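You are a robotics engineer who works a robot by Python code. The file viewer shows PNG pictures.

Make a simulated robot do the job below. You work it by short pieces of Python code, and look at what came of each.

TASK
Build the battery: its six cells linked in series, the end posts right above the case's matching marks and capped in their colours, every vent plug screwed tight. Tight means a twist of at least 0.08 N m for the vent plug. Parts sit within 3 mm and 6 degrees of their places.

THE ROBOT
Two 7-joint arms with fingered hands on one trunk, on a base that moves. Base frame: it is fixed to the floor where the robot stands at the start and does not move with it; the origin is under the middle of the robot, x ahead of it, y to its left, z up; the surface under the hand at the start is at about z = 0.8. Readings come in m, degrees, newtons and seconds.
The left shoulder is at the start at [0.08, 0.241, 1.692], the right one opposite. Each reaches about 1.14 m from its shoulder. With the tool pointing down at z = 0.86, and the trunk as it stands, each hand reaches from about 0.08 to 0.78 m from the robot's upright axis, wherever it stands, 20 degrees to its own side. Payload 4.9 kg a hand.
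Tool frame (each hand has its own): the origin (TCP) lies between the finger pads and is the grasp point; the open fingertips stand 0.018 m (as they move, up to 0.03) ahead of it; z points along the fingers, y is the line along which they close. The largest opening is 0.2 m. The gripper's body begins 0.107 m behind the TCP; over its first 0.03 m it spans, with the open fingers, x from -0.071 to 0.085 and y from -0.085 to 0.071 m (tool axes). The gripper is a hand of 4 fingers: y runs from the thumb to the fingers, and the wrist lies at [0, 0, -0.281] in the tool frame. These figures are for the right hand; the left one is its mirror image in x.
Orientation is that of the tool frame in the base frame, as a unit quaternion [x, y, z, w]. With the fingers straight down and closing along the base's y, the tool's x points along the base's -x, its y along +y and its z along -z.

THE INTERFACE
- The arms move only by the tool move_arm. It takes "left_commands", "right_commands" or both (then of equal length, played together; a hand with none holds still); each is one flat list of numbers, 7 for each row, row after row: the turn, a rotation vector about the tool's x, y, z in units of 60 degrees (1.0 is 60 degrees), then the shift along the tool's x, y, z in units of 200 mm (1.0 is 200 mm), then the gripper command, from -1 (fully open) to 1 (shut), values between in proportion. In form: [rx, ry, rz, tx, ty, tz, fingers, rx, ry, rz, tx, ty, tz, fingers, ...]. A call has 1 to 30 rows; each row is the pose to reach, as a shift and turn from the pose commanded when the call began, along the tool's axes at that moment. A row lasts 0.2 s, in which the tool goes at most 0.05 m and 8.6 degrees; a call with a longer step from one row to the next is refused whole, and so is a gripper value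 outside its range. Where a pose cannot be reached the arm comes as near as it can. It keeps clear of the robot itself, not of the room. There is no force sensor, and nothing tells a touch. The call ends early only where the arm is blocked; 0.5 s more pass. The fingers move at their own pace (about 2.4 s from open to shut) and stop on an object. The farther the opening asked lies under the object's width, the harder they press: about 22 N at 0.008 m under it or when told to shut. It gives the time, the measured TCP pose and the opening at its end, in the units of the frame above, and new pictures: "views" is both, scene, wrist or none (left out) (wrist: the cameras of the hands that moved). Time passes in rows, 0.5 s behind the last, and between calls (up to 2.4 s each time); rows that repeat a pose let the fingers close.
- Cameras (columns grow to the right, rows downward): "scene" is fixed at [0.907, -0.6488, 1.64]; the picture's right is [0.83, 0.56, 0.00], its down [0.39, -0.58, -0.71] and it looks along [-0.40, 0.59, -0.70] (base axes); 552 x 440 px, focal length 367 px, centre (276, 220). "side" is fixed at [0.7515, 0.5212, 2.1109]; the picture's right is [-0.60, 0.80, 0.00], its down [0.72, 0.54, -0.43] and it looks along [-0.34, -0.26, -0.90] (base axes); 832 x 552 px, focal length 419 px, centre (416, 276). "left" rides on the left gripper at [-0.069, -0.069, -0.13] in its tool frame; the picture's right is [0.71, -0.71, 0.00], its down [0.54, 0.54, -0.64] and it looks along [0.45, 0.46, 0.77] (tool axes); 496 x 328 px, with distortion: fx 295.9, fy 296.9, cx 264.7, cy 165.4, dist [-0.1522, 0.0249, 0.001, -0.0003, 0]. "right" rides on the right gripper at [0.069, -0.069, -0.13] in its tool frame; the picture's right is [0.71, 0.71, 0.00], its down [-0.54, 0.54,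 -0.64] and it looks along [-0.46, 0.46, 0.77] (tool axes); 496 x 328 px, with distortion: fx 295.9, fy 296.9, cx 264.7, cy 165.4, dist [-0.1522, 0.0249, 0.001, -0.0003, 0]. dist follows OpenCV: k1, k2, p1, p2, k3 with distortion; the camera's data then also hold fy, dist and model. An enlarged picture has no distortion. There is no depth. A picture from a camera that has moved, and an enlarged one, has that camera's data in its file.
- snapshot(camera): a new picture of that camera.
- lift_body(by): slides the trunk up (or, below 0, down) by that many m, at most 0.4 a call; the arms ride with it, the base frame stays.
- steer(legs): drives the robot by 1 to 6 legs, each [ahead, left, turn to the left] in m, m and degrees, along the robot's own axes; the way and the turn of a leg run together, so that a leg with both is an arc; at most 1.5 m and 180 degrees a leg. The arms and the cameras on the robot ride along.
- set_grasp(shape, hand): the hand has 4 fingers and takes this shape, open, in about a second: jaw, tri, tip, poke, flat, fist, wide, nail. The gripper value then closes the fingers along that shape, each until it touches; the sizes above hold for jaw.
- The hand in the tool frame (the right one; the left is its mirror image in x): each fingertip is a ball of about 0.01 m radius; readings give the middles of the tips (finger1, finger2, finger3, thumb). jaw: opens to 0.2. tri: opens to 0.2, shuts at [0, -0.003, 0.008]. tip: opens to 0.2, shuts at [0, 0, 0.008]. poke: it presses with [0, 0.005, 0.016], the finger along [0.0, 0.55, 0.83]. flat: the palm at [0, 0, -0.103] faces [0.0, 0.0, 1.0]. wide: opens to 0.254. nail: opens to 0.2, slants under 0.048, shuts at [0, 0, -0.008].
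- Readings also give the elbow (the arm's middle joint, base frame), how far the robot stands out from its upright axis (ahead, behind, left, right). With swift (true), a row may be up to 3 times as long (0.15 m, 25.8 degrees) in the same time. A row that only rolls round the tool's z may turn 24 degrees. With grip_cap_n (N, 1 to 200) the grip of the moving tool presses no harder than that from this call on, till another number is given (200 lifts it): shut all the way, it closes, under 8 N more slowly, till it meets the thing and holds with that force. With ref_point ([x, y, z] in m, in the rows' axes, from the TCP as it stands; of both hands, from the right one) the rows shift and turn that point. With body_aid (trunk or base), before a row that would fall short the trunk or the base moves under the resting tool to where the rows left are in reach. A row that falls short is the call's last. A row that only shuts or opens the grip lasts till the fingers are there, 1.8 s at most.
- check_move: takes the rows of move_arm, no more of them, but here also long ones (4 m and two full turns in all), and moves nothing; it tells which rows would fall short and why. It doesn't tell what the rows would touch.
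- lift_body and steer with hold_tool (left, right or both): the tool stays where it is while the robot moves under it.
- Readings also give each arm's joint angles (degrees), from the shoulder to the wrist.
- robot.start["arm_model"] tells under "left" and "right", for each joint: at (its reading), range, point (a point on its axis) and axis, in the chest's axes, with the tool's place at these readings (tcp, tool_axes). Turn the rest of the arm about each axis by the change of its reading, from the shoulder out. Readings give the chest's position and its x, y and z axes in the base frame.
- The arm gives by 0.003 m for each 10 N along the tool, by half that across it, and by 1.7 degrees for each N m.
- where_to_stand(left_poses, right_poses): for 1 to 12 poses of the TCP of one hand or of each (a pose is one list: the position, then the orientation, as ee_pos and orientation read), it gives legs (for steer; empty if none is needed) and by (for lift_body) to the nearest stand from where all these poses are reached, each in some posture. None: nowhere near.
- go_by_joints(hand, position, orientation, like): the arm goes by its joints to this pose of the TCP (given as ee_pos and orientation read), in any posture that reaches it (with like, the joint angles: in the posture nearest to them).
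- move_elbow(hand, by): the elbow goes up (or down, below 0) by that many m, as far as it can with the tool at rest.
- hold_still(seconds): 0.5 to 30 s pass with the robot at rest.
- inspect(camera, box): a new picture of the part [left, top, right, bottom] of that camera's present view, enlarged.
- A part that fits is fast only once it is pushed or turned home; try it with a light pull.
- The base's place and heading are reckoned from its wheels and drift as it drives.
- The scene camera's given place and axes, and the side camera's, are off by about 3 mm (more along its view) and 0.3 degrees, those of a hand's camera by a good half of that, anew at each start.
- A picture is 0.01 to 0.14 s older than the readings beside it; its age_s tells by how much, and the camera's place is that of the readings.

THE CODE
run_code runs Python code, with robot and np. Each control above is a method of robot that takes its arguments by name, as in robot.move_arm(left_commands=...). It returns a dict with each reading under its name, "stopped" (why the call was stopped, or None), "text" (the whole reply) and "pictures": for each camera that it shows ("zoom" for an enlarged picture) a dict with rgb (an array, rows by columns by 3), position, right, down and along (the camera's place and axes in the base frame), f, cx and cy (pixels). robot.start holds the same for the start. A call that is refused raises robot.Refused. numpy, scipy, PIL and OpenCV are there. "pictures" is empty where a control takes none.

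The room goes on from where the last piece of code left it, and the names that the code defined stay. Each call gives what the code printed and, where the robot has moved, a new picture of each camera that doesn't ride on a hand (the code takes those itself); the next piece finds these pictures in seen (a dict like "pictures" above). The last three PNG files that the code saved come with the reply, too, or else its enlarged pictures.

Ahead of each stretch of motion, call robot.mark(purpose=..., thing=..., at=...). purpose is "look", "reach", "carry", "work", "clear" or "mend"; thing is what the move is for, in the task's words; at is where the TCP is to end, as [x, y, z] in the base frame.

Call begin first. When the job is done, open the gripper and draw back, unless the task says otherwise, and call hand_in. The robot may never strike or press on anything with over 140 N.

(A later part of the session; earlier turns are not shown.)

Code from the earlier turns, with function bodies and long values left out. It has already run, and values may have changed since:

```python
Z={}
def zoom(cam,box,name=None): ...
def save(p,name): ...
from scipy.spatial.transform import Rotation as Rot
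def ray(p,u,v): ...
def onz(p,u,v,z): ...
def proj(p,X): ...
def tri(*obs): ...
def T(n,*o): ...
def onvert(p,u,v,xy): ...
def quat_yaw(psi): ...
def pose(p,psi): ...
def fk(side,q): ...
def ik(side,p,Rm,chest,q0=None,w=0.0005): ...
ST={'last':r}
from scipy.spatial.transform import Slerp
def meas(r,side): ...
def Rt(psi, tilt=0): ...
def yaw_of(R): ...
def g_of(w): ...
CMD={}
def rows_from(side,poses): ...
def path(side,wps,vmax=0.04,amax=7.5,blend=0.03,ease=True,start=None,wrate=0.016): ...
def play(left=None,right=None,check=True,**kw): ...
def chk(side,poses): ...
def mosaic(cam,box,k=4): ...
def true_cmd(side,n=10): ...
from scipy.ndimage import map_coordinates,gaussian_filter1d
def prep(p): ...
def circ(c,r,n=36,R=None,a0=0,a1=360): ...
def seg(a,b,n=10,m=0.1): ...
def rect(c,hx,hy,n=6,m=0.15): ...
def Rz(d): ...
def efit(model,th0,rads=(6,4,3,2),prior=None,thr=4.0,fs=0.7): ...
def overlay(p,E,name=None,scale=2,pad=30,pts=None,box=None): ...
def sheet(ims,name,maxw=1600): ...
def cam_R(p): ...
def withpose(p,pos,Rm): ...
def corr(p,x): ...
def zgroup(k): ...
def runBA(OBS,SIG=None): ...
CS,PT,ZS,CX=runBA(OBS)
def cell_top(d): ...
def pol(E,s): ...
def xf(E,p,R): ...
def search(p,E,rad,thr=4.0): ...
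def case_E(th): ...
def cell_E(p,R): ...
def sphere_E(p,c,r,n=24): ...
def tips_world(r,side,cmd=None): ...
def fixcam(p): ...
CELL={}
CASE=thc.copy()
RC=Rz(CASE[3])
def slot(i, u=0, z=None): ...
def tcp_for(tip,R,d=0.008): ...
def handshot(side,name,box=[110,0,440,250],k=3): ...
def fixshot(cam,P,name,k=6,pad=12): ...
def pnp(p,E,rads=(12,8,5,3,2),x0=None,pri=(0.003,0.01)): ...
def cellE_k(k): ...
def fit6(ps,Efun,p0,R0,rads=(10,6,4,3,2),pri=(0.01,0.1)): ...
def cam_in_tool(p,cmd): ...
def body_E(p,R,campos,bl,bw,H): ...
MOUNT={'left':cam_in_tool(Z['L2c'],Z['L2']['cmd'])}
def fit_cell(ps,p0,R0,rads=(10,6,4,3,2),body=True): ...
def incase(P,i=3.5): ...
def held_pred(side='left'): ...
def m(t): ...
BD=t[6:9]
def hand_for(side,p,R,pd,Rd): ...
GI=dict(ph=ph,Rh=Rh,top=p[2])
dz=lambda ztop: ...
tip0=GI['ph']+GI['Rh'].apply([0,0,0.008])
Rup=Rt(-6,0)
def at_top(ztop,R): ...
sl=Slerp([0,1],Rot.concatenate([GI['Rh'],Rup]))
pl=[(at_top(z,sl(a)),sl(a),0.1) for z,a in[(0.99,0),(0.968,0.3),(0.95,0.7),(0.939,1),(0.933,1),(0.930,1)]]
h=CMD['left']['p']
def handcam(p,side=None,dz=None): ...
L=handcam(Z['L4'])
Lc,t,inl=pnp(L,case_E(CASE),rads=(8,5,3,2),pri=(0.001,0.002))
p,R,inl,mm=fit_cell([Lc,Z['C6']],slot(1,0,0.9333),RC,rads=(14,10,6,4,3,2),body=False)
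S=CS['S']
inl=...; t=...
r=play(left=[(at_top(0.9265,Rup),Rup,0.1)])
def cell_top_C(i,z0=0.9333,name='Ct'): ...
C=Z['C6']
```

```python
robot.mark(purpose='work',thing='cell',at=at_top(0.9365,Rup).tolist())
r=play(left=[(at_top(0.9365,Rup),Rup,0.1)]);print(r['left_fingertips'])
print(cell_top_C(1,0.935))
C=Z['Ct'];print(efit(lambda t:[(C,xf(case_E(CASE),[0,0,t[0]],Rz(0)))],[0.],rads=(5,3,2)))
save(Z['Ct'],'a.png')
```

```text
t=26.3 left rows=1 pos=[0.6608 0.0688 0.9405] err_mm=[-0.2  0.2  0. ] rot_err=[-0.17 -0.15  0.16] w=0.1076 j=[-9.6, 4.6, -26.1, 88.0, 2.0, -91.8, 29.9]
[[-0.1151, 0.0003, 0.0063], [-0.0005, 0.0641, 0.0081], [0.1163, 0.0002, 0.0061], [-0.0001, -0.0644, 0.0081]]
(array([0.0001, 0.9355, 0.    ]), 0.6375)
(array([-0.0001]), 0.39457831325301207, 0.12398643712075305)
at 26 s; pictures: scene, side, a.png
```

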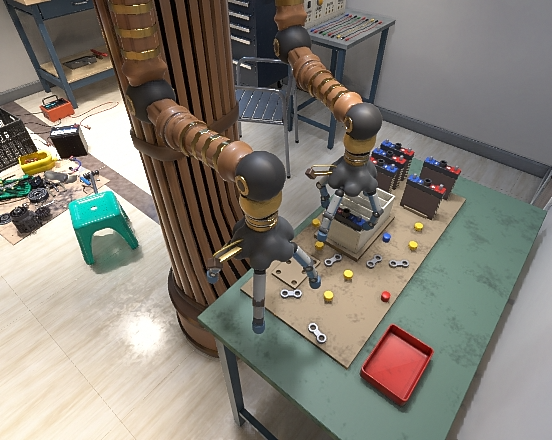

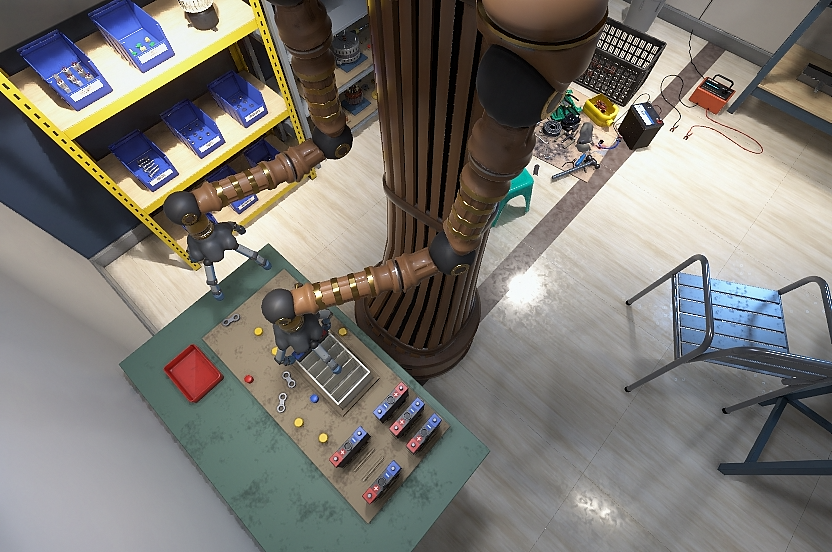

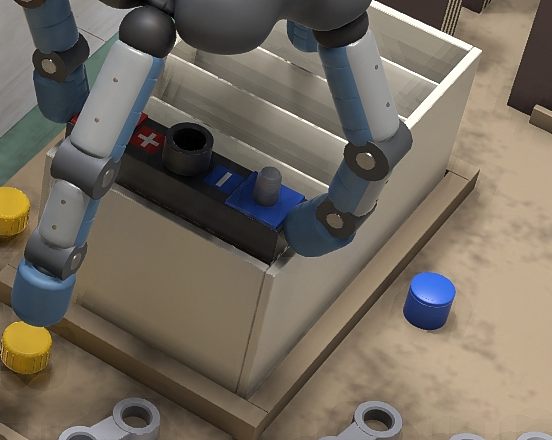

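```python
def sample(p,P):
    u=proj(p,P.reshape(-1,3));im=np.asarray(p['rgb']).astype(np.float32)
    return np.stack([map_coordinates(im[...,c],[u[:,1],u[:,0]],order=1) for c in range(3)],-1).reshape(P.shape)
zs=np.arange(0.808,0.836,0.001)
for nm,S in[('S',CS['S']),('S4',Z['S4'])]:
  for i in(1,2):
    us=np.linspace(-0.04,0.04,60)
    P=np.array([[np.array([CASE[0],CASE[1],0])+RC.apply([u,i*CASE[8]+0.00075,z]) for u in us] for z in zs])
    v=sample(S,P).mean(1)
    print(nm,i,' '.join(f'{z*1000-800:.0f}:{a[1]:.0f}/{a[2]-a[0]:.0f}' for z,a in zip(zs,v)))
c=slot(5.5,0,0.83)
E=np.vstack([xf(seg([-0.058,2*CASE[8]+0.00075,0],[0.058,2*CASE[8]+0.00075,0],8,0.0),[CASE[0],CASE[1],0.8223],RC)])
sheet([overlay(CS['S'],E,scale=5,pad=40)],'a.png')
```

```text
S 1 8:124/-6 9:121/-6 10:119/-6 11:118/-6 12:118/-6 13:118/-6 14:120/-6 15:124/-7 16:121/-7 17:100/-8 18:81/-10 19:79/-11 20:89/-12 21:99/-13 22:106/-14 23:112/-14 24:118/-15 25:123/-15 26:125/-15 27:122/-16 28:119/-16 29:121/-16 30:125/-16 31:127/-16 32:128/-16 33:129/-16 34:130/-17 35:131/-17
S 2 8:107/-5 9:106/-5 10:106/-5 11:106/-5 12:106/-6 13:107/-6 14:110/-6 15:110/-7 16:100/-8 17:83/-9 18:75/-10 19:82/-11 20:92/-11 21:100/-12 22:101/-13 23:101/-13 24:102/-13 25:106/-14 26:109/-14 27:113/-14 28:116/-15 29:119/-15 30:121/-15 31:123/-16 32:124/-16 33:126/-16 34:127/-16 35:128/-16
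S4 1 8:106/-5 9:105/-5 10:104/-5 11:104/-5 12:104/-5 13:105/-5 14:107/-6 15:110/-6 16:108/-7 17:89/-7 18:70/-8 19:67/-9 20:76/-10 21:85/-11 22:92/-12 23:98/-12 24:103/-13 25:108/-13 26:110/-14 27:108/-14 28:105/-14 29:106/-14 30:109/-14 31:111/-14 32:112/-14 33:113/-14 34:114/-15 35:115/-15
S4 2 8:105/-5 9:104/-5 10:104/-5 11:104/-5 12:105/-5 13:105/-6 14:108/-6 15:109/-7 16:99/-7 17:82/-8 18:72/-9 19:79/-10 20:89/-11 21:97/-12 22:99/-12 23:99/-13 24:100/-13 25:104/-13 26:107/-13 27:111/-14 28:115/-14 29:117/-14 30:119/-15 31:120/-15 32:121/-15 33:123/-15 34:124/-15 35:125/-16
at 26 s; pictures: a.png
```

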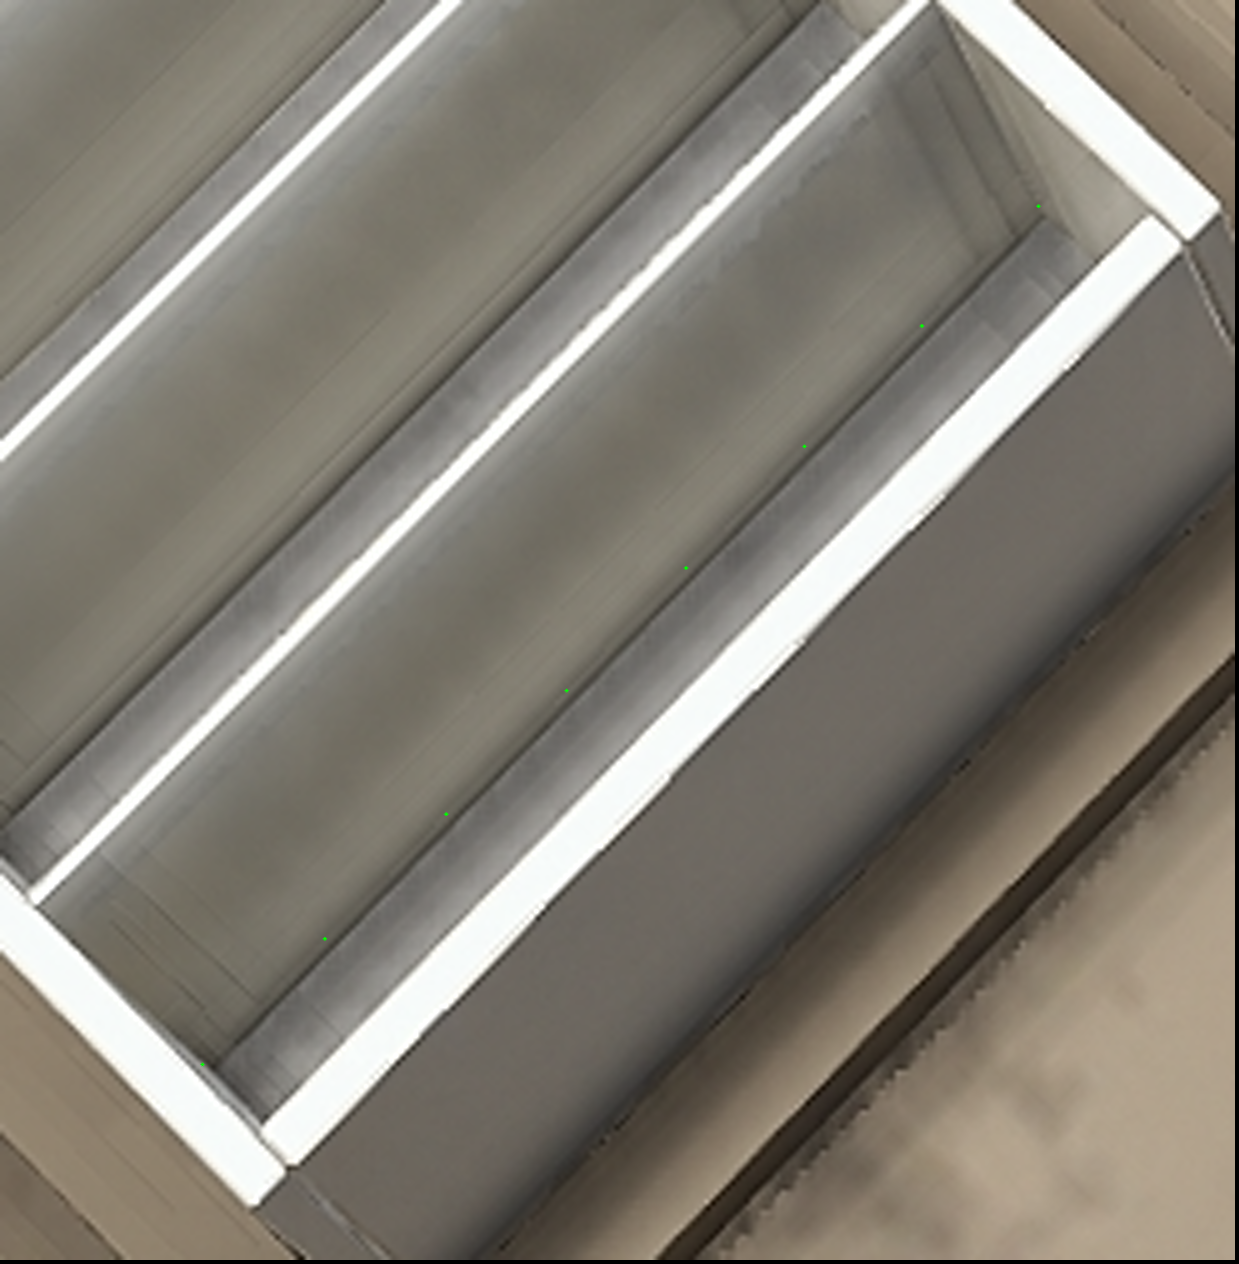

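```python
robot.mark(purpose='work',thing='cell',at=at_top(0.920,Rup).tolist())
r=play(left=[(at_top(z,Rup),Rup,0.1) for z in(0.930,0.925,0.920)]);print(r['left_fingertips'])
print(cell_top_C(1,0.933))
save(Z['Ct'],'a.png')
```

```text
t=27.3 left rows=3 pos=[0.662  0.0691 0.935 ] err_mm=[ 1.   0.5 11. ] rot_err=[-0.24  0.09  0.16] w=0.1085 j=[-9.7, 5.2, -26.0, 86.4, 2.5, -90.9, 29.9]
[[-0.1151, 0.0003, 0.0063], [-0.0005, 0.0641, 0.0081], [0.1163, 0.0002, 0.0061], [-0.0001, -0.0644, 0.0081]]
(array([0.0002, 0.9331, 0.    ]), 0.6125)
at 27 s; pictures: scene, side, a.png
```

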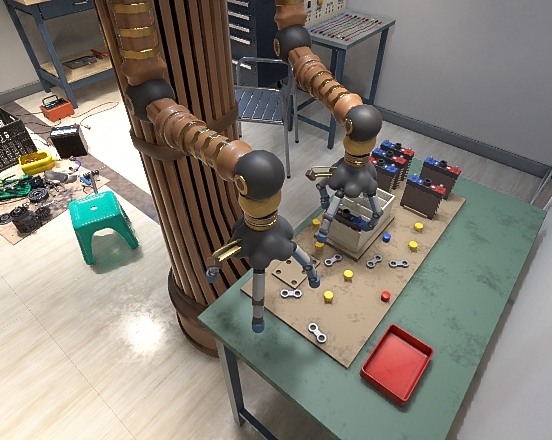

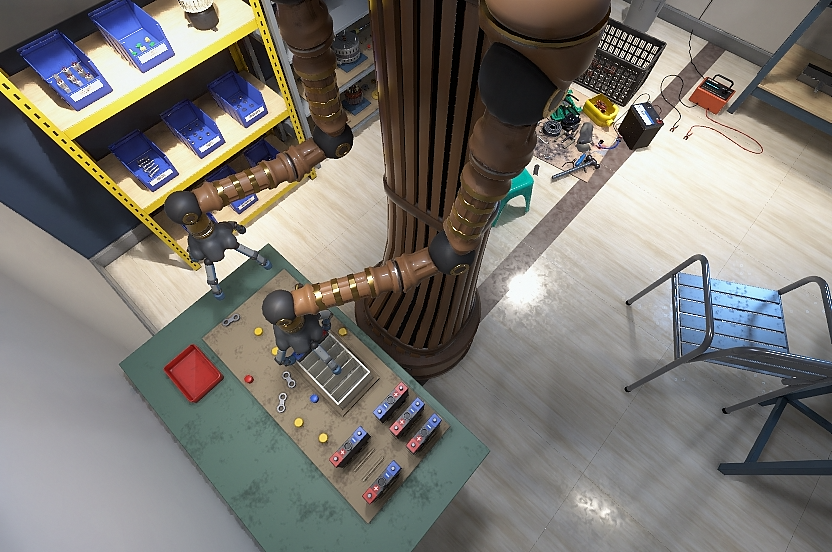

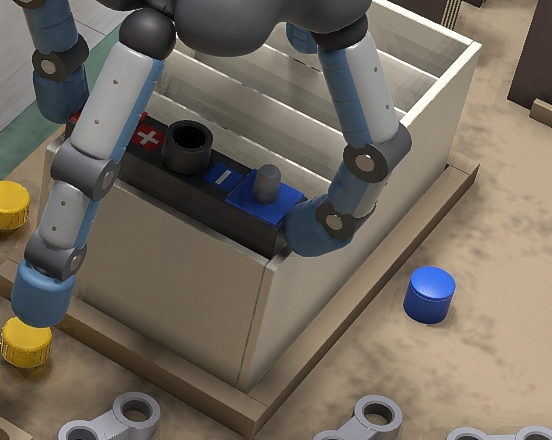

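```python
robot.mark(purpose='work',thing='cell',at=at_top(0.936,Rup).tolist())
r=play(left=[(at_top(z,Rup),Rup,0.1) for z in(0.929,0.936)]);print(r['left_fingertips'])
print(cell_top_C(1,0.935))
L=handcam(handshot('left','L5',box=[110,0,440,250]));save(L,'a.png')
Lc,t,inl=pnp(L,case_E(CASE),rads=(8,5,3,2),pri=(0.001,0.002));print('pnp',np.round(t[:3]*1000,2),np.round(np.degrees(t[3:]),2),inl)
p,R,inl,mm=fit_cell([Lc,Z['Ct']],slot(1,0,0.935),RC,rads=(14,10,6,4,3,2),body=False)
print(p,'top in slot',incase(p,1)*1000,(RC.inv()*R).as_euler('xyz',degrees=True),inl)
```

```text
t=28.1 left rows=2 pos=[0.6602 0.0688 0.941 ] err_mm=[-0.8  0.2  1. ] rot_err=[-0.09 -0.24 -0.  ] w=0.1083 j=[-9.7, 4.5, -26.0, 88.0, 1.9, -91.7, 30.0]
[[-0.1151, 0.0003, 0.0063], [-0.0005, 0.0641, 0.0081], [0.1163, 0.0002, 0.0061], [-0.0001, -0.0644, 0.0081]]
(array([-0.0011,  0.9357,  0.    ]), 0.63125)
pnp [0.84 0.96 0.02] [ 0.19 -0.04  0.04] 0.536144578313253
[0.6593 0.0692 0.9362] top in slot [-0.7623 -0.3332 21.4571] [ 0.4317 -0.2981 -0.2031] 0.609375
at 28 s; pictures: scene, side, a.png
```

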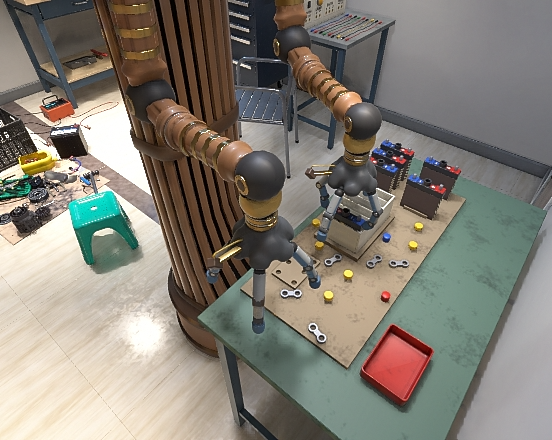

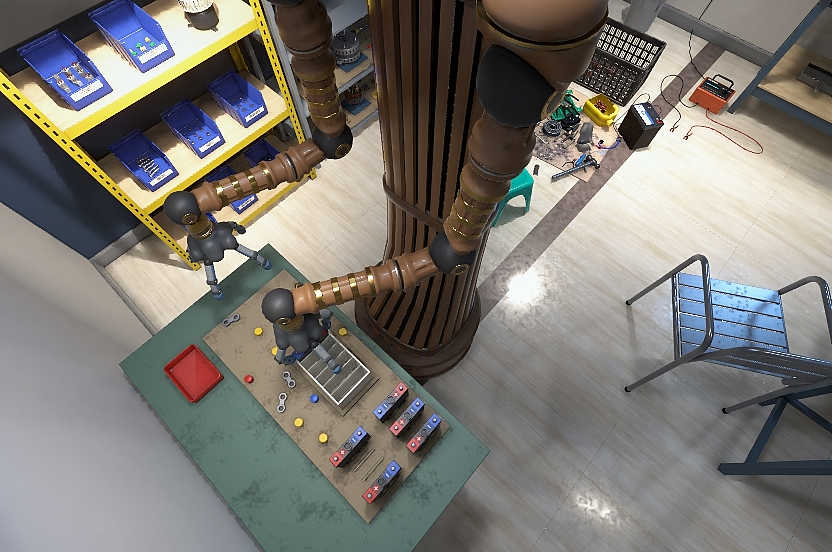

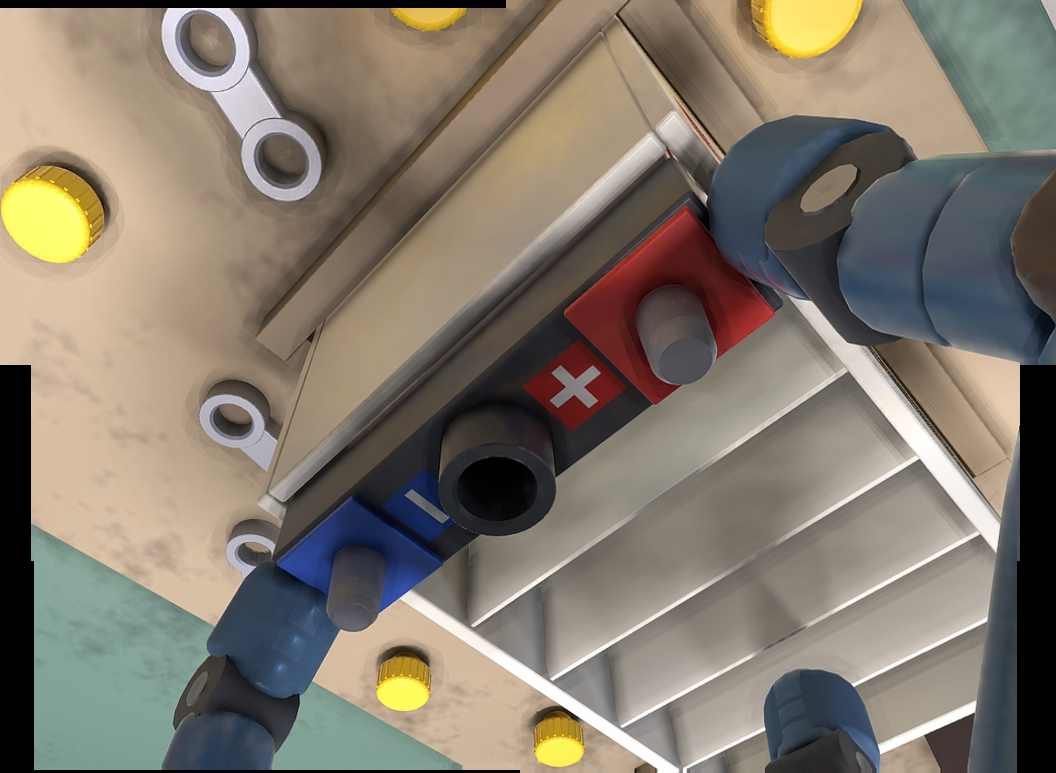

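```python
ZH=0.9333
WO=0.127
def grasp_pose(k,R,dzg=-0.006): return tcp_for(CELL[k][:3]+[0.0015,0.0008,dzg],R)
def pick_cell(k,R,via=()):
    c=CMD['left'];g=grasp_pose(k,R)
    robot.mark(purpose='clear',thing='cell',at=(c['p']+[0,0,0.05]).tolist())
    return g
robot.mark(purpose='carry',thing='cell',at=at_top(0.9325,Rup).tolist())
p0=at_top(0.9325,Rup)
r=play(left=[(p0,Rup,0.1),(p0,Rup,WO)])
print(cell_top_C(1,0.933))
g=grasp_pose('B2',Rup)
pl=path('left',[([p0[0],p0[1],0.992],Rup,WO),([g[0],g[1],0.988],Rup,WO),(g,Rup,WO)],vmax=0.04,blend=0.02)
pl=pl[:-1]+[(g+[0,0,0.004],Rup,WO),(g,Rup,WO),(g,Rup,0.1)]
for q in pl:print(q[0],end=' ')
robot.mark(purpose='reach',thing='cell',at=g.tolist())
r=play(left=pl);print(r['left_fingertips'])
L=handcam(handshot('left','L6'));save(L,'a.png')
Lc,t,inl=pnp(L,np.vstack([cellE_k(k) for k in['B1','B3']]),pri=(0.001,0.002));print('pnp',np.round(t[:3]*1000,2),np.round(np.degrees(t[3:]),2),inl)
p,R,inl=fit6([Lc],cell_E,CELL['B2'][:3],Rz(CELL['B2'][3]),pri=(0.002,0.01));print('now',(p-CELL['B2'][:3])*1000,R.as_euler('xyz',degrees=True),inl)
GR=dict(cmd=dict(CMD['left']),p=p,R=R)
```

```text
t=30.3 left rows=2 pos=[0.6605 0.0682 0.9376] err_mm=[-0.5 -0.4  1.1] rot_err=[ 0.07 -0.25 -0.  ] w=0.1267 j=[-9.7, 4.7, -26.0, 87.3, 2.0, -91.3, 30.0]
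(array([-0.0002,  0.9336,  0.    ]), 0.63125)
[0.661  0.0686 0.9542] [0.6608 0.0739 0.9873] [0.66   0.108  0.9915] [0.6591 0.1469 0.9911] [0.6582 0.1857 0.9907] [0.6573 0.2246 0.9902] [0.6564 0.2634 0.9898] [0.6555 0.3023 0.9893] [0.6546 0.3411 0.9889] [0.6537 0.38   0.9884] [0.6529 0.4131 0.9822] [0.6528 0.4174 0.9475] [0.6528 0.4174 0.9335] [0.6528 0.4174 0.9295] [0.6528 0.4174 0.9295] t=34.8 left rows=15 pos=[0.6522 0.4177 0.9303] err_mm=[-0.6  0.3  0.8] rot_err=[-0.09 -0.24 -0.  ] w=0.1089 j=[10.5, -6.4, 0.5, 97.7, 0.2, -91.0, -16.7]
[[-0.1282, 0.0005, -0.0001], [0.0003, 0.0653, 0.0076], [0.1295, 0.0009, -0.0011], [0.0004, -0.0628, 0.0081]]
pnp [0.26 0.68 0.2 ] [0.08 0.02 0.05] 0.678125
now [ 0.3693  0.4054 -0.6752] [ 0.0243 -0.2431 -6.3411] 0.75
at 35 s; pictures: scene, side, a.png
```

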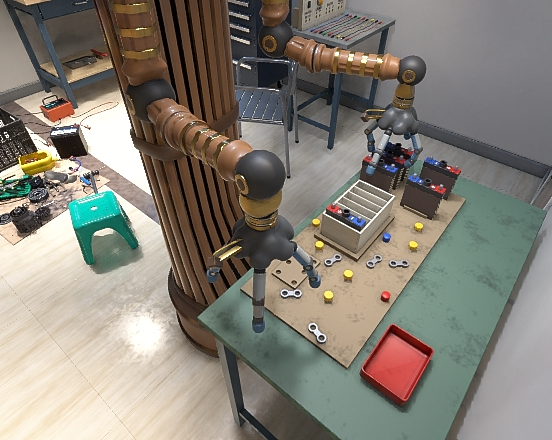

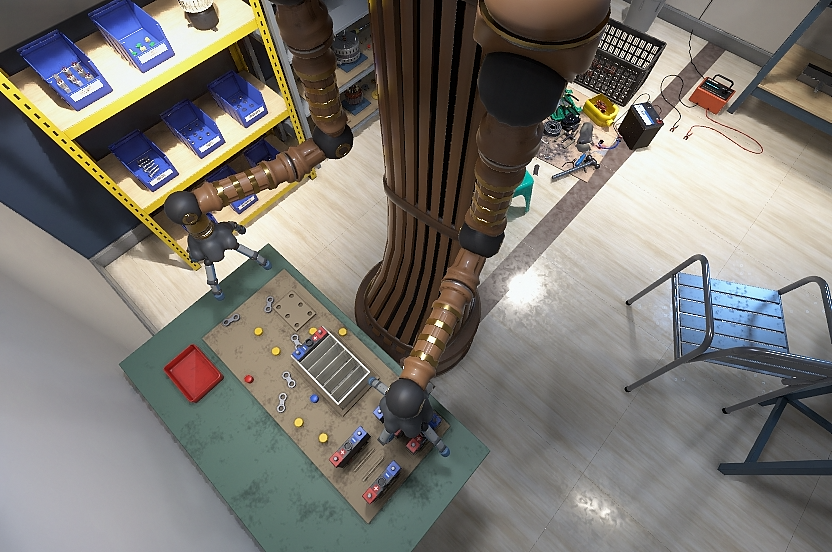

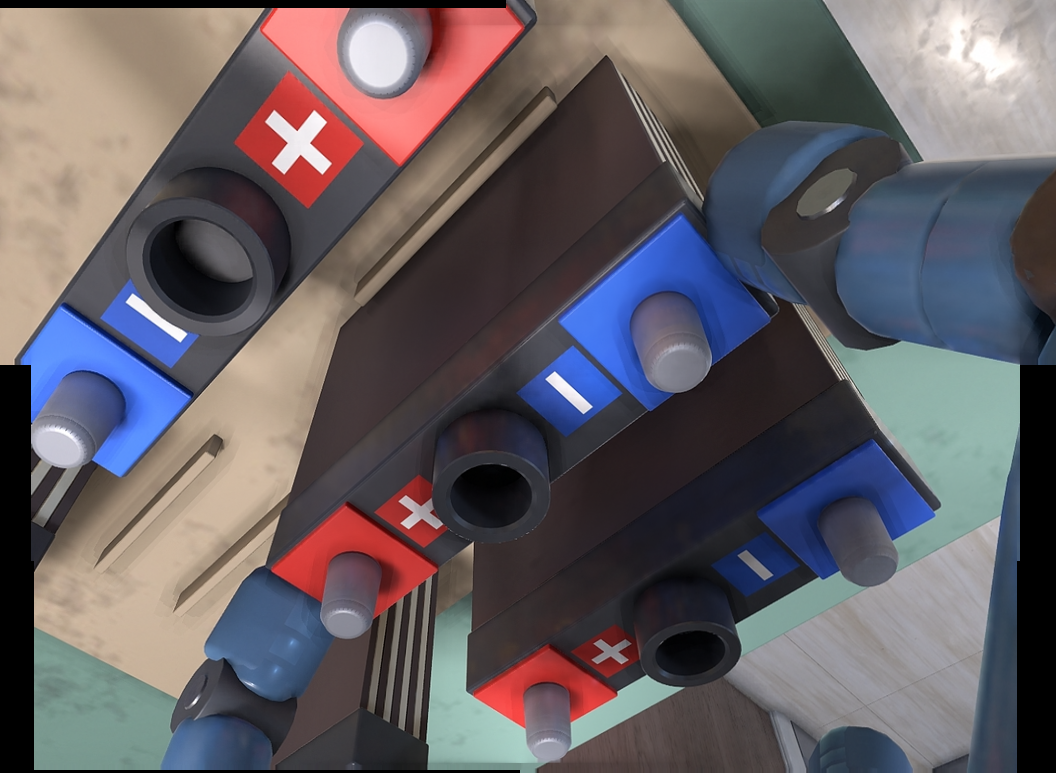

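```python
def carry_cell(i,flip=False,lift=0.148,via=None):
    c=CMD['left'];Rd=RC*Rz(180) if flip else RC
    ph,Rh=hand_for('left',GR['p'],GR['R'],slot(i,0,CASE[2]+BD[2]+0.011),Rd)
    up=c['p']+[0,0,lift]
    wps=[(up,c['R'],0.1)]+(via(up,ph,Rh) if via else [])+[([ph[0],ph[1],up[2]-0.008],Rh,0.1),(ph,Rh,0.1)]
    pl=path('left',wps,vmax=0.036,blend=0.02)
    return pl,ph
def measure_cell(i,nm):
    h=CMD['left']['p']
    L=handcam(handshot('left','L'+nm,box=[60,0,440,250]))
    C=fixshot('scene',[h+[-0.08,0,0.03],h+[0.08,0,0.03],h+[0.08,0,-0.15],h+[-0.08,0,-0.15]],'C'+nm)
    S=fixshot('side',[h+[-0.08,0,0.0],h+[0.08,0,0.0],h+[0.08,0.02,-0.15],h+[-0.08,0.02,-0.15]],'S'+nm)
    E=np.vstack([case_E(CASE)]+[pol(cell_E(*IN[j]),0) for j in IN])
    Lc,t,inl=pnp(L,E,rads=(8,5,3,2),pri=(0.001,0.002));print('pnp',np.round(t[:3]*1000,2),np.round(np.degrees(t[3:]),2),round(inl,2))
    p0,R0=held_pred()
    # coarse search over the swing about the pinch
    best=None
    for a in(-6,-4,-2,0,2,4,6):
        dR=Rot.from_rotvec(RC.apply([np.radians(a),0,0]));pv=p0+[0,0,-0.005]
        res=fit_cell([Lc,C,S],pv+dR.apply(p0-pv)+[0,0.001,-0.002],dR*R0,rads=(12,8,5,3,2))
        if best is None or res[2]>best[2]:best=res
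    p,R,inl,mm=best
    print('vs pred',(p-p0)*1000,np.degrees((R*R0.inv()).as_rotvec()),round(inl,2))
    print('top in slot',incase(p,i)*1000,'bottom',incase(p+R.apply([0,0,-BD[2]]),i)*1000,(RC.inv()*R).as_euler('xyz',degrees=True))
    sheet([overlay(c,E,scale=s,pad=25) for (c,E),s in zip(mm,(1,1.6,1.6))],'a.png',1900)
    return p,R
IN={}
C=fixshot('scene',[slot(1,-0.06,0.95),slot(1,0.06,0.92)],'Ct');S=fixshot('side',[slot(1,-0.06,0.93),slot(1,0.06,0.93)],'St')
p,R,inl=fit6([C,S],cell_E,slot(1,0,ZH),RC,rads=(5,3,2),pri=(0.003,0.01));IN[1]=(p,R);print('cell 1',incase(p,1)*1000,(RC.inv()*R).as_euler('xyz',degrees=True),inl)
pl,ph=carry_cell(2)
robot.mark(purpose='carry',thing='cell',at=(ph+[0,0,ZH-CASE[2]-BD[2]-0.011]).tolist())
r=play(left=pl);print(r['left_fingertips'])
p,R=measure_cell(2,'7')
```

```text
cell 1 [-0.3712  0.1709 18.6578] [-0.0803 -0.1654 -0.108 ] 0.76875
t=38.3 left rows=15 pos=[0.6655 0.103  1.0396] err_mm=[0.9 0.5 0.1] rot_err=[-0.16 -0.07 -0.04] w=0.1088 j=[-9.8, 3.4, -21.2, 102.7, 1.5, -105.8, 25.8]
[[-0.1155, 0.0, 0.0058], [0.0004, 0.0646, 0.008], [0.1148, 0.0001, 0.0078], [-0.0005, -0.0639, 0.0081]]
pnp [ 0.74  0.84 -0.48] [ 0.16 -0.03 -0.09] 0.53
vs pred [ 0.0895  0.1803 -1.7066] [0.0351 0.3577 0.1021] 0.46
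top in slot [  0.0703   0.1886 120.4226] bottom [-0.6269  0.1835  9.2956] [-0.002   0.3595  0.1021]
at 38 s; pictures: scene, side, a.png
```

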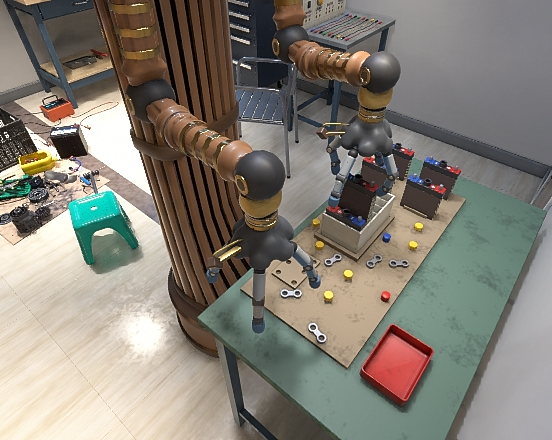

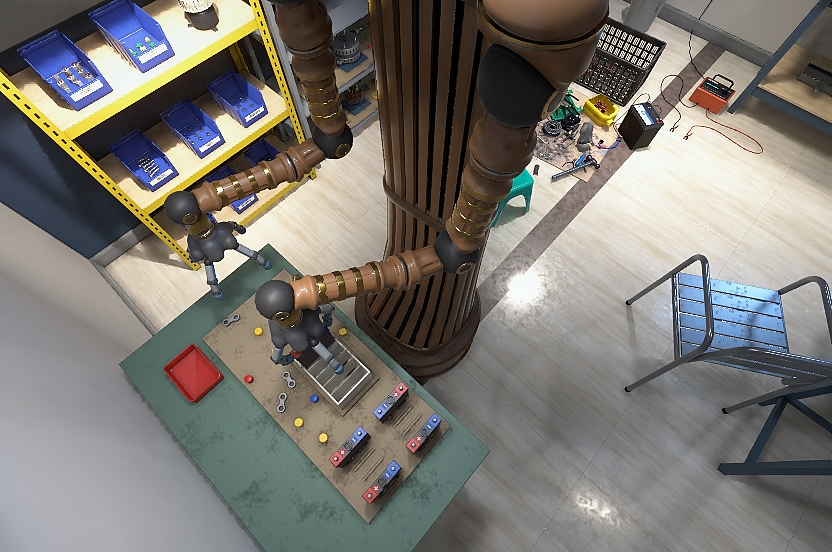

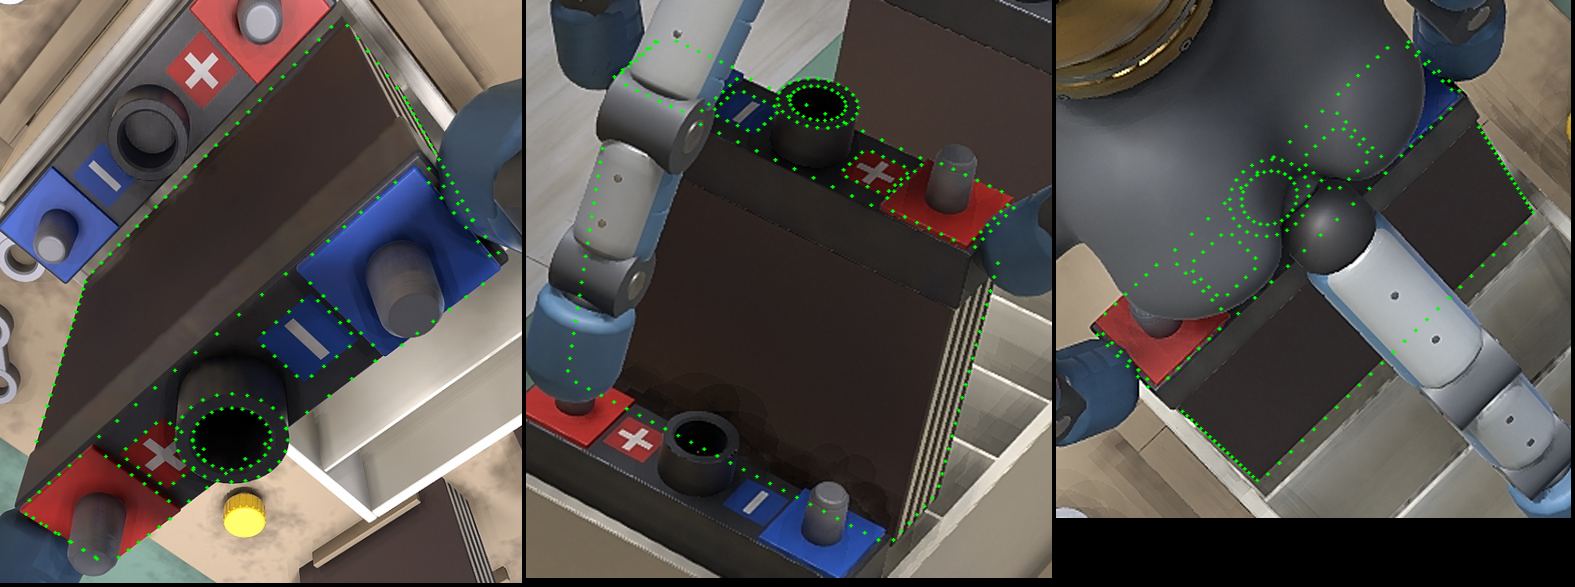

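```python
def insert_cell(i,p,R,Rd,R_end=None,dy=0.0):
    ph,Rh=hand_for('left',p,R,slot(i,0,p[2])+RC.apply([0,dy,0]),Rd)
    tip=ph+Rh.apply([0,0,0.008]);R_end=Rh if R_end is None else R_end
    sl=Slerp([0,1],Rot.concatenate([Rh,R_end]));z0=p[2]
    P=lambda z,a:(tcp_for(tip+[0,0,z-z0],sl(a)),sl(a),0.1)
    pl=[P(z0-0.003,0),P(z0-0.009,0),P(z0-0.018,0),P(z0-0.035,0),P(0.975,0.3),P(0.953,0.8),P(0.939,1),P(0.9315,1)]
    return pl
def seat_check(i):
    t,inl=cell_top_C(i,ZH);print('top z',round(t[1],4),'u',round(t[0]*1000,1),round(inl,2));return t[1]
pl=insert_cell(2,p,R,RC)
r=play(left=pl);z=seat_check(2)
assert abs(z-ZH)<0.0012
c=CMD['left'];r=play(left=[(c['p']+[0,0,0.0015],c['R'],WO)])
def boxdist(P,c,R,h):
    q=np.abs(R.inv().apply(P-np.array(c)))-np.array(h);return np.linalg.norm(np.maximum(q,0),axis=1)+np.minimum(q.max(1),0)
def cyldist(P,c,r,z0,z1):
    q=np.c_[np.linalg.norm(P[:,:2]-np.array(c)[:2],axis=1)-r,np.abs(P[:,2]-(z0+z1)/2)-(z1-z0)/2];return np.linalg.norm(np.maximum(q,0),axis=1)+np.minimum(q.max(1),0)
def cell_dist(P,c):
    c=np.array(c[:3]);d=[boxdist(P,c-[0,0,0.056],RC,[0.057,0.014,0.056]),cyldist(P,c,0.011,c[2],c[2]+0.0132)]
    d+=[cyldist(P,c+RC.apply([s*0.0423,0,0]),0.005,c[2],c[2]+0.018) for s in(-1,1)];return np.min(d,0)
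RACK=['A1','A3','B1','B3']
def side_clear(poses,rack,slots):
    out=[]
    for p,R,w in poses:
        pts=[]
        for s in(-1,1):
            for tx,tz in[(0.1157,0.006),(0.132,-0.003),(0.146,-0.013)]:
                a=np.array([s*tx,0,tz]);b=np.array([s*0.05,0,-0.128]);pts+=[a+(b-a)*t for t in np.linspace(0,0.8,14)]
        P=p+R.apply(np.array(pts))
        d=[boxdist(P,[CASE[0],CASE[1],0.865],RC,[0.0625,0.1015,0.0497])]+[cell_dist(P,CELL[k]) for k in rack]+[cell_dist(P,slot(i,0,ZH)) for i in slots]
        out.append(np.min(d)-0.0115)
    return np.round(np.array(out)*1000).astype(int)
R3=Rt(174,16);g=grasp_pose('B3',R3);c=CMD['left']
pl=path('left',[([c['p'][0],c['p'][1],1.0],Rup,WO),([0.66,0.3,1.02],Rt(84,8),WO),([g[0],g[1],1.0],R3,WO),(g,R3,WO)],vmax=0.04,amax=8.3,blend=0.02)
print(len(pl),side_clear(pl,RACK,[1,2]),chk('left',pl[:30]))
print(ik('left',g,R3.as_matrix(),ST['last']['chest position'],[10,-6,0,97,0,-91,160]))
```

```text
t=40.1 left rows=8 pos=[0.6641 0.1021 0.9375] err_mm=[-0.4 -0.2  1.6] rot_err=[-0.13  0.12 -0.01] w=0.1088 j=[-9.9, 2.4, -21.0, 89.6, 0.8, -91.5, 25.3]
top z 0.9345 u -0.5 0.64
Traceback (most recent call last):
  File "code40", line 12, in <module>
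    assert abs(z-ZH)<0.0012
           ^^^^^^^^^^^^^^^^
AssertionError
at 40 s; pictures: scene, side, 280_zoom.png
```

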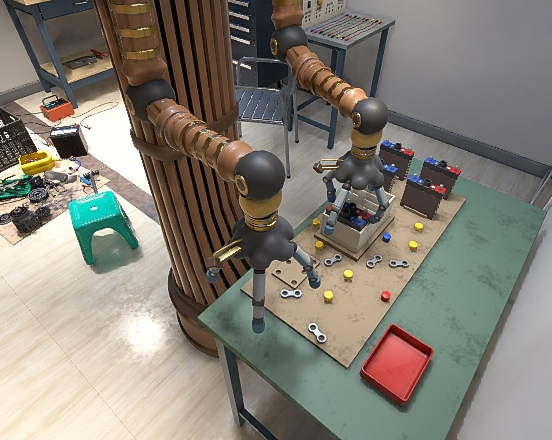

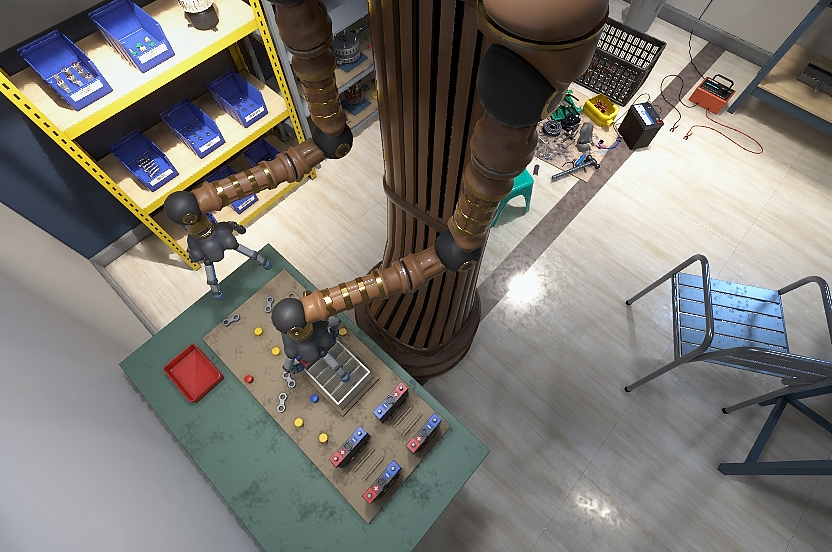

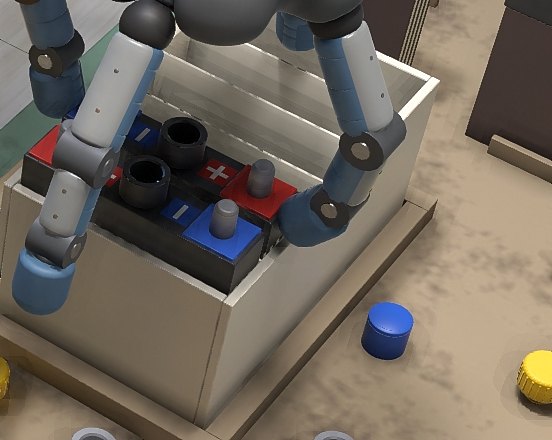

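```python
c=CMD['left']
robot.mark(purpose='clear',thing='cell',at=c['p'].tolist())
r=play(left=[(c['p'],c['R'],WO)])
def boxdist(P,c,R,h):
    q=np.abs(R.inv().apply(P-np.array(c)))-np.array(h);return np.linalg.norm(np.maximum(q,0),axis=1)+np.minimum(q.max(1),0)
def cyldist(P,c,r,z0,z1):
    q=np.c_[np.linalg.norm(P[:,:2]-np.array(c)[:2],axis=1)-r,np.abs(P[:,2]-(z0+z1)/2)-(z1-z0)/2];return np.linalg.norm(np.maximum(q,0),axis=1)+np.minimum(q.max(1),0)
def cell_dist(P,c):
    c=np.array(c[:3]);d=[boxdist(P,c-[0,0,0.056],RC,[0.057,0.014,0.056]),cyldist(P,c,0.011,c[2],c[2]+0.0132)]
    d+=[cyldist(P,c+RC.apply([s*0.0423,0,0]),0.005,c[2],c[2]+0.018) for s in(-1,1)];return np.min(d,0)
RACK=['A1','A3','B1','B3']
def side_clear(poses,rack,slots):
    out=[]
    for p,R,w in poses:
        pts=[]
        for s in(-1,1):
            for tx,tz in[(0.1157,0.006),(0.132,-0.003),(0.146,-0.013)]:
                a=np.array([s*tx,0,tz]);b=np.array([s*0.05,0,-0.128]);pts+=[a+(b-a)*t for t in np.linspace(0,0.8,14)]
        P=p+R.apply(np.array(pts))
        d=[boxdist(P,[CASE[0],CASE[1],0.865],RC,[0.0625,0.1015,0.0497])]+[cell_dist(P,CELL[k]) for k in rack]+[cell_dist(P,slot(i,0,ZH)) for i in slots]
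        out.append(np.min(d)-0.0115)
    return np.round(np.array(out)*1000).astype(int)
R3=Rt(174,16);g=grasp_pose('B3',R3);c=CMD['left']
pl=path('left',[([c['p'][0],c['p'][1],1.0],c['R'],WO),([0.66,0.3,1.02],Rt(84,8),WO),([g[0],g[1],1.0],R3,WO),(g,R3,WO)],vmax=0.04,amax=8.3,blend=0.02)
print(len(pl),side_clear(pl,RACK,[1,2]),chk('left',pl[:30]))
print(ik('left',g,R3.as_matrix(),ST['last']['chest position'],[10,-6,0,97,0,-91,160]))
print(seat_check(2))
```

```text
t=42.2 left rows=1 pos=[0.6649 0.1027 0.937 ] err_mm=[0.4 0.4 1.1] rot_err=[-0.14 -0.04 -0.01] w=0.1288 j=[-9.9, 2.5, -21.0, 89.4, 0.9, -91.4, 25.4]
27 [21 58 64 51 37 33 36 44 63 73 75 76 71 49 37 39 56 37 30 35 38 52 69 74 60 21  3] every row is in reach
left fingertips at the last pose, as now bent (base frame): [[0.675, 0.624, 0.901], [0.586, 0.487, 0.921], [0.645, 0.345, 0.982], [0.733, 0.471, 0.922]]
(array([ 19.2992,   2.3649,   8.8262,  86.4399,  12.9033, -97.9193, 146.7009]), np.float64(0.00010154989978894513))
top z 0.933 u -1.1 0.7
0.9329934891927232
at 42 s; pictures: scene, side, 284_zoom.png
```

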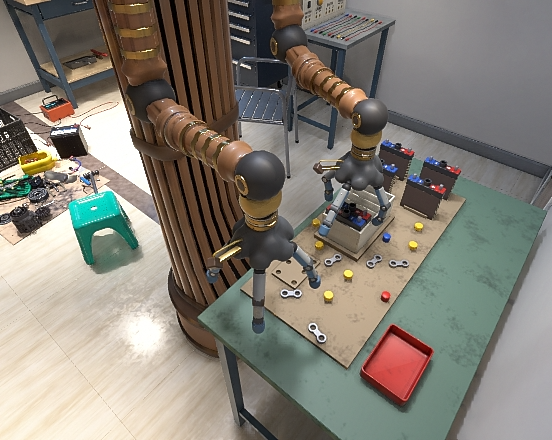

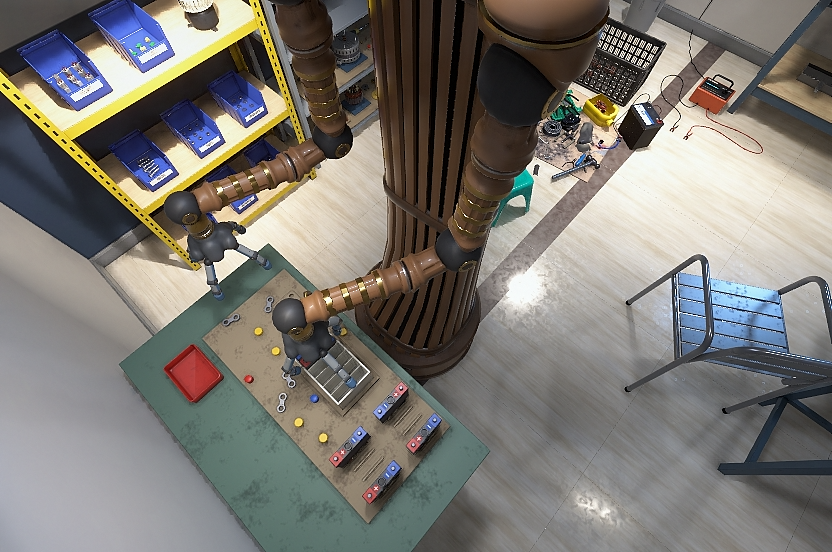

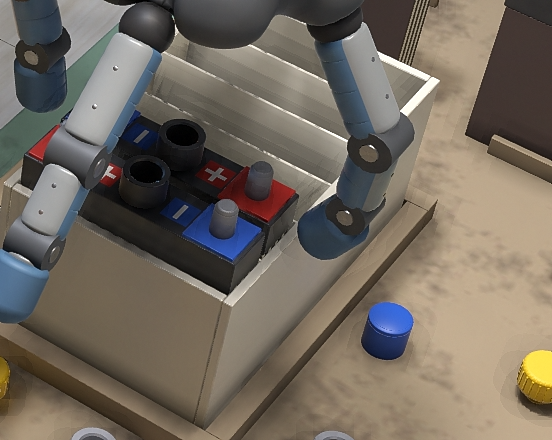

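```python
g=tcp_for(CELL['B3'][:3]+[0.0005,0.0005,-0.006],R3)
pl=path('left',[([c['p'][0],c['p'][1],0.995],c['R'],WO),([0.66,0.3,1.01],Rt(84,8),WO),([g[0],g[1],0.99],R3,WO),(g,R3,WO)],vmax=0.04,amax=8.3,blend=0.02)
pl=pl[:-1]+[(g+[0,0,0.004],R3,WO),(g,R3,WO),(g,R3,0.1)]
print(len(pl),side_clear(pl,RACK,[1,2]))
robot.mark(purpose='reach',thing='cell',at=g.tolist())
r=play(left=pl);print(r['left_fingertips'])
def log_in(i):
    C=fixshot('scene',[slot(i,-0.06,0.95),slot(i,0.06,0.92)],'Ct');S=fixshot('side',[slot(i,-0.06,0.93),slot(i,0.06,0.93)],'St')
    p,R,inl=fit6([C,S],cell_E,slot(i,0,ZH),RC,rads=(5,3,2),pri=(0.003,0.01));IN[i]=(p,R);print('cell',i,incase(p,i)*1000,(RC.inv()*R).as_euler('xyz',degrees=True),round(inl,2))
log_in(2)
def after_grip(k,nm,others):
    global GR
    L=handcam(handshot('left','L'+nm));
    c=CELL[k][:3];C=fixshot('scene',[c+[-0.06,0,0.03],c+[0.06,0,-0.1]],'C'+nm)
    p,R,inl=fit6([C],cell_E,c,Rz(CELL[k][3]),rads=(5,3,2),pri=(0.0005,0.003));print('by scene',(p-c)*1000,R.as_euler('xyz',degrees=True),round(inl,2))
    Lc,t,inl=pnp(L,cellE_k(k),rads=(20,12,8,5,3,2),pri=(0.002,0.002));print('pnp',np.round(t[:3]*1000,2),np.round(np.degrees(t[3:]),2),round(inl,2))
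    GR=dict(cmd=dict(CMD['left']),p=CELL[k][:3].copy(),R=Rz(CELL[k][3]))
    sheet([overlay(Lc,cellE_k(k),scale=1,pad=120),C['rgb']],'a.png')
after_grip('B3','8',[])
```

```text
28 [22 57 58 43 29 27 30 43 64 66 67 68 54 32 26 39 39 21 26 29 42 58 64 58 22  7  3  3]
t=49.3 left rows=28 pos=[0.6588 0.4819 0.9306] err_mm=[0.4 1.1 1.5] rot_err=[-0.03  0.02 -0.3 ] w=0.1089 j=[18.6, 1.5, 9.6, 87.9, 13.2, -98.1, 146.6]
[[-0.1316, 0.0003, -0.0023], [0.0, 0.0619, 0.0082], [0.1313, 0.0001, -0.0009], [0.0004, -0.0648, 0.0081]]
cell 2 [-0.9567 -0.4312 18.63  ] [-0.0156 -0.1487 -0.1107] 0.73
by scene [-0.6859 -0.0504  0.0089] [-0.0227 -0.0464 -6.0076] 0.74
pnp [-2.54  1.56  1.31] [ 0.01  0.02 -0.03] 0.19
at 49 s; pictures: scene, side, a.png
```

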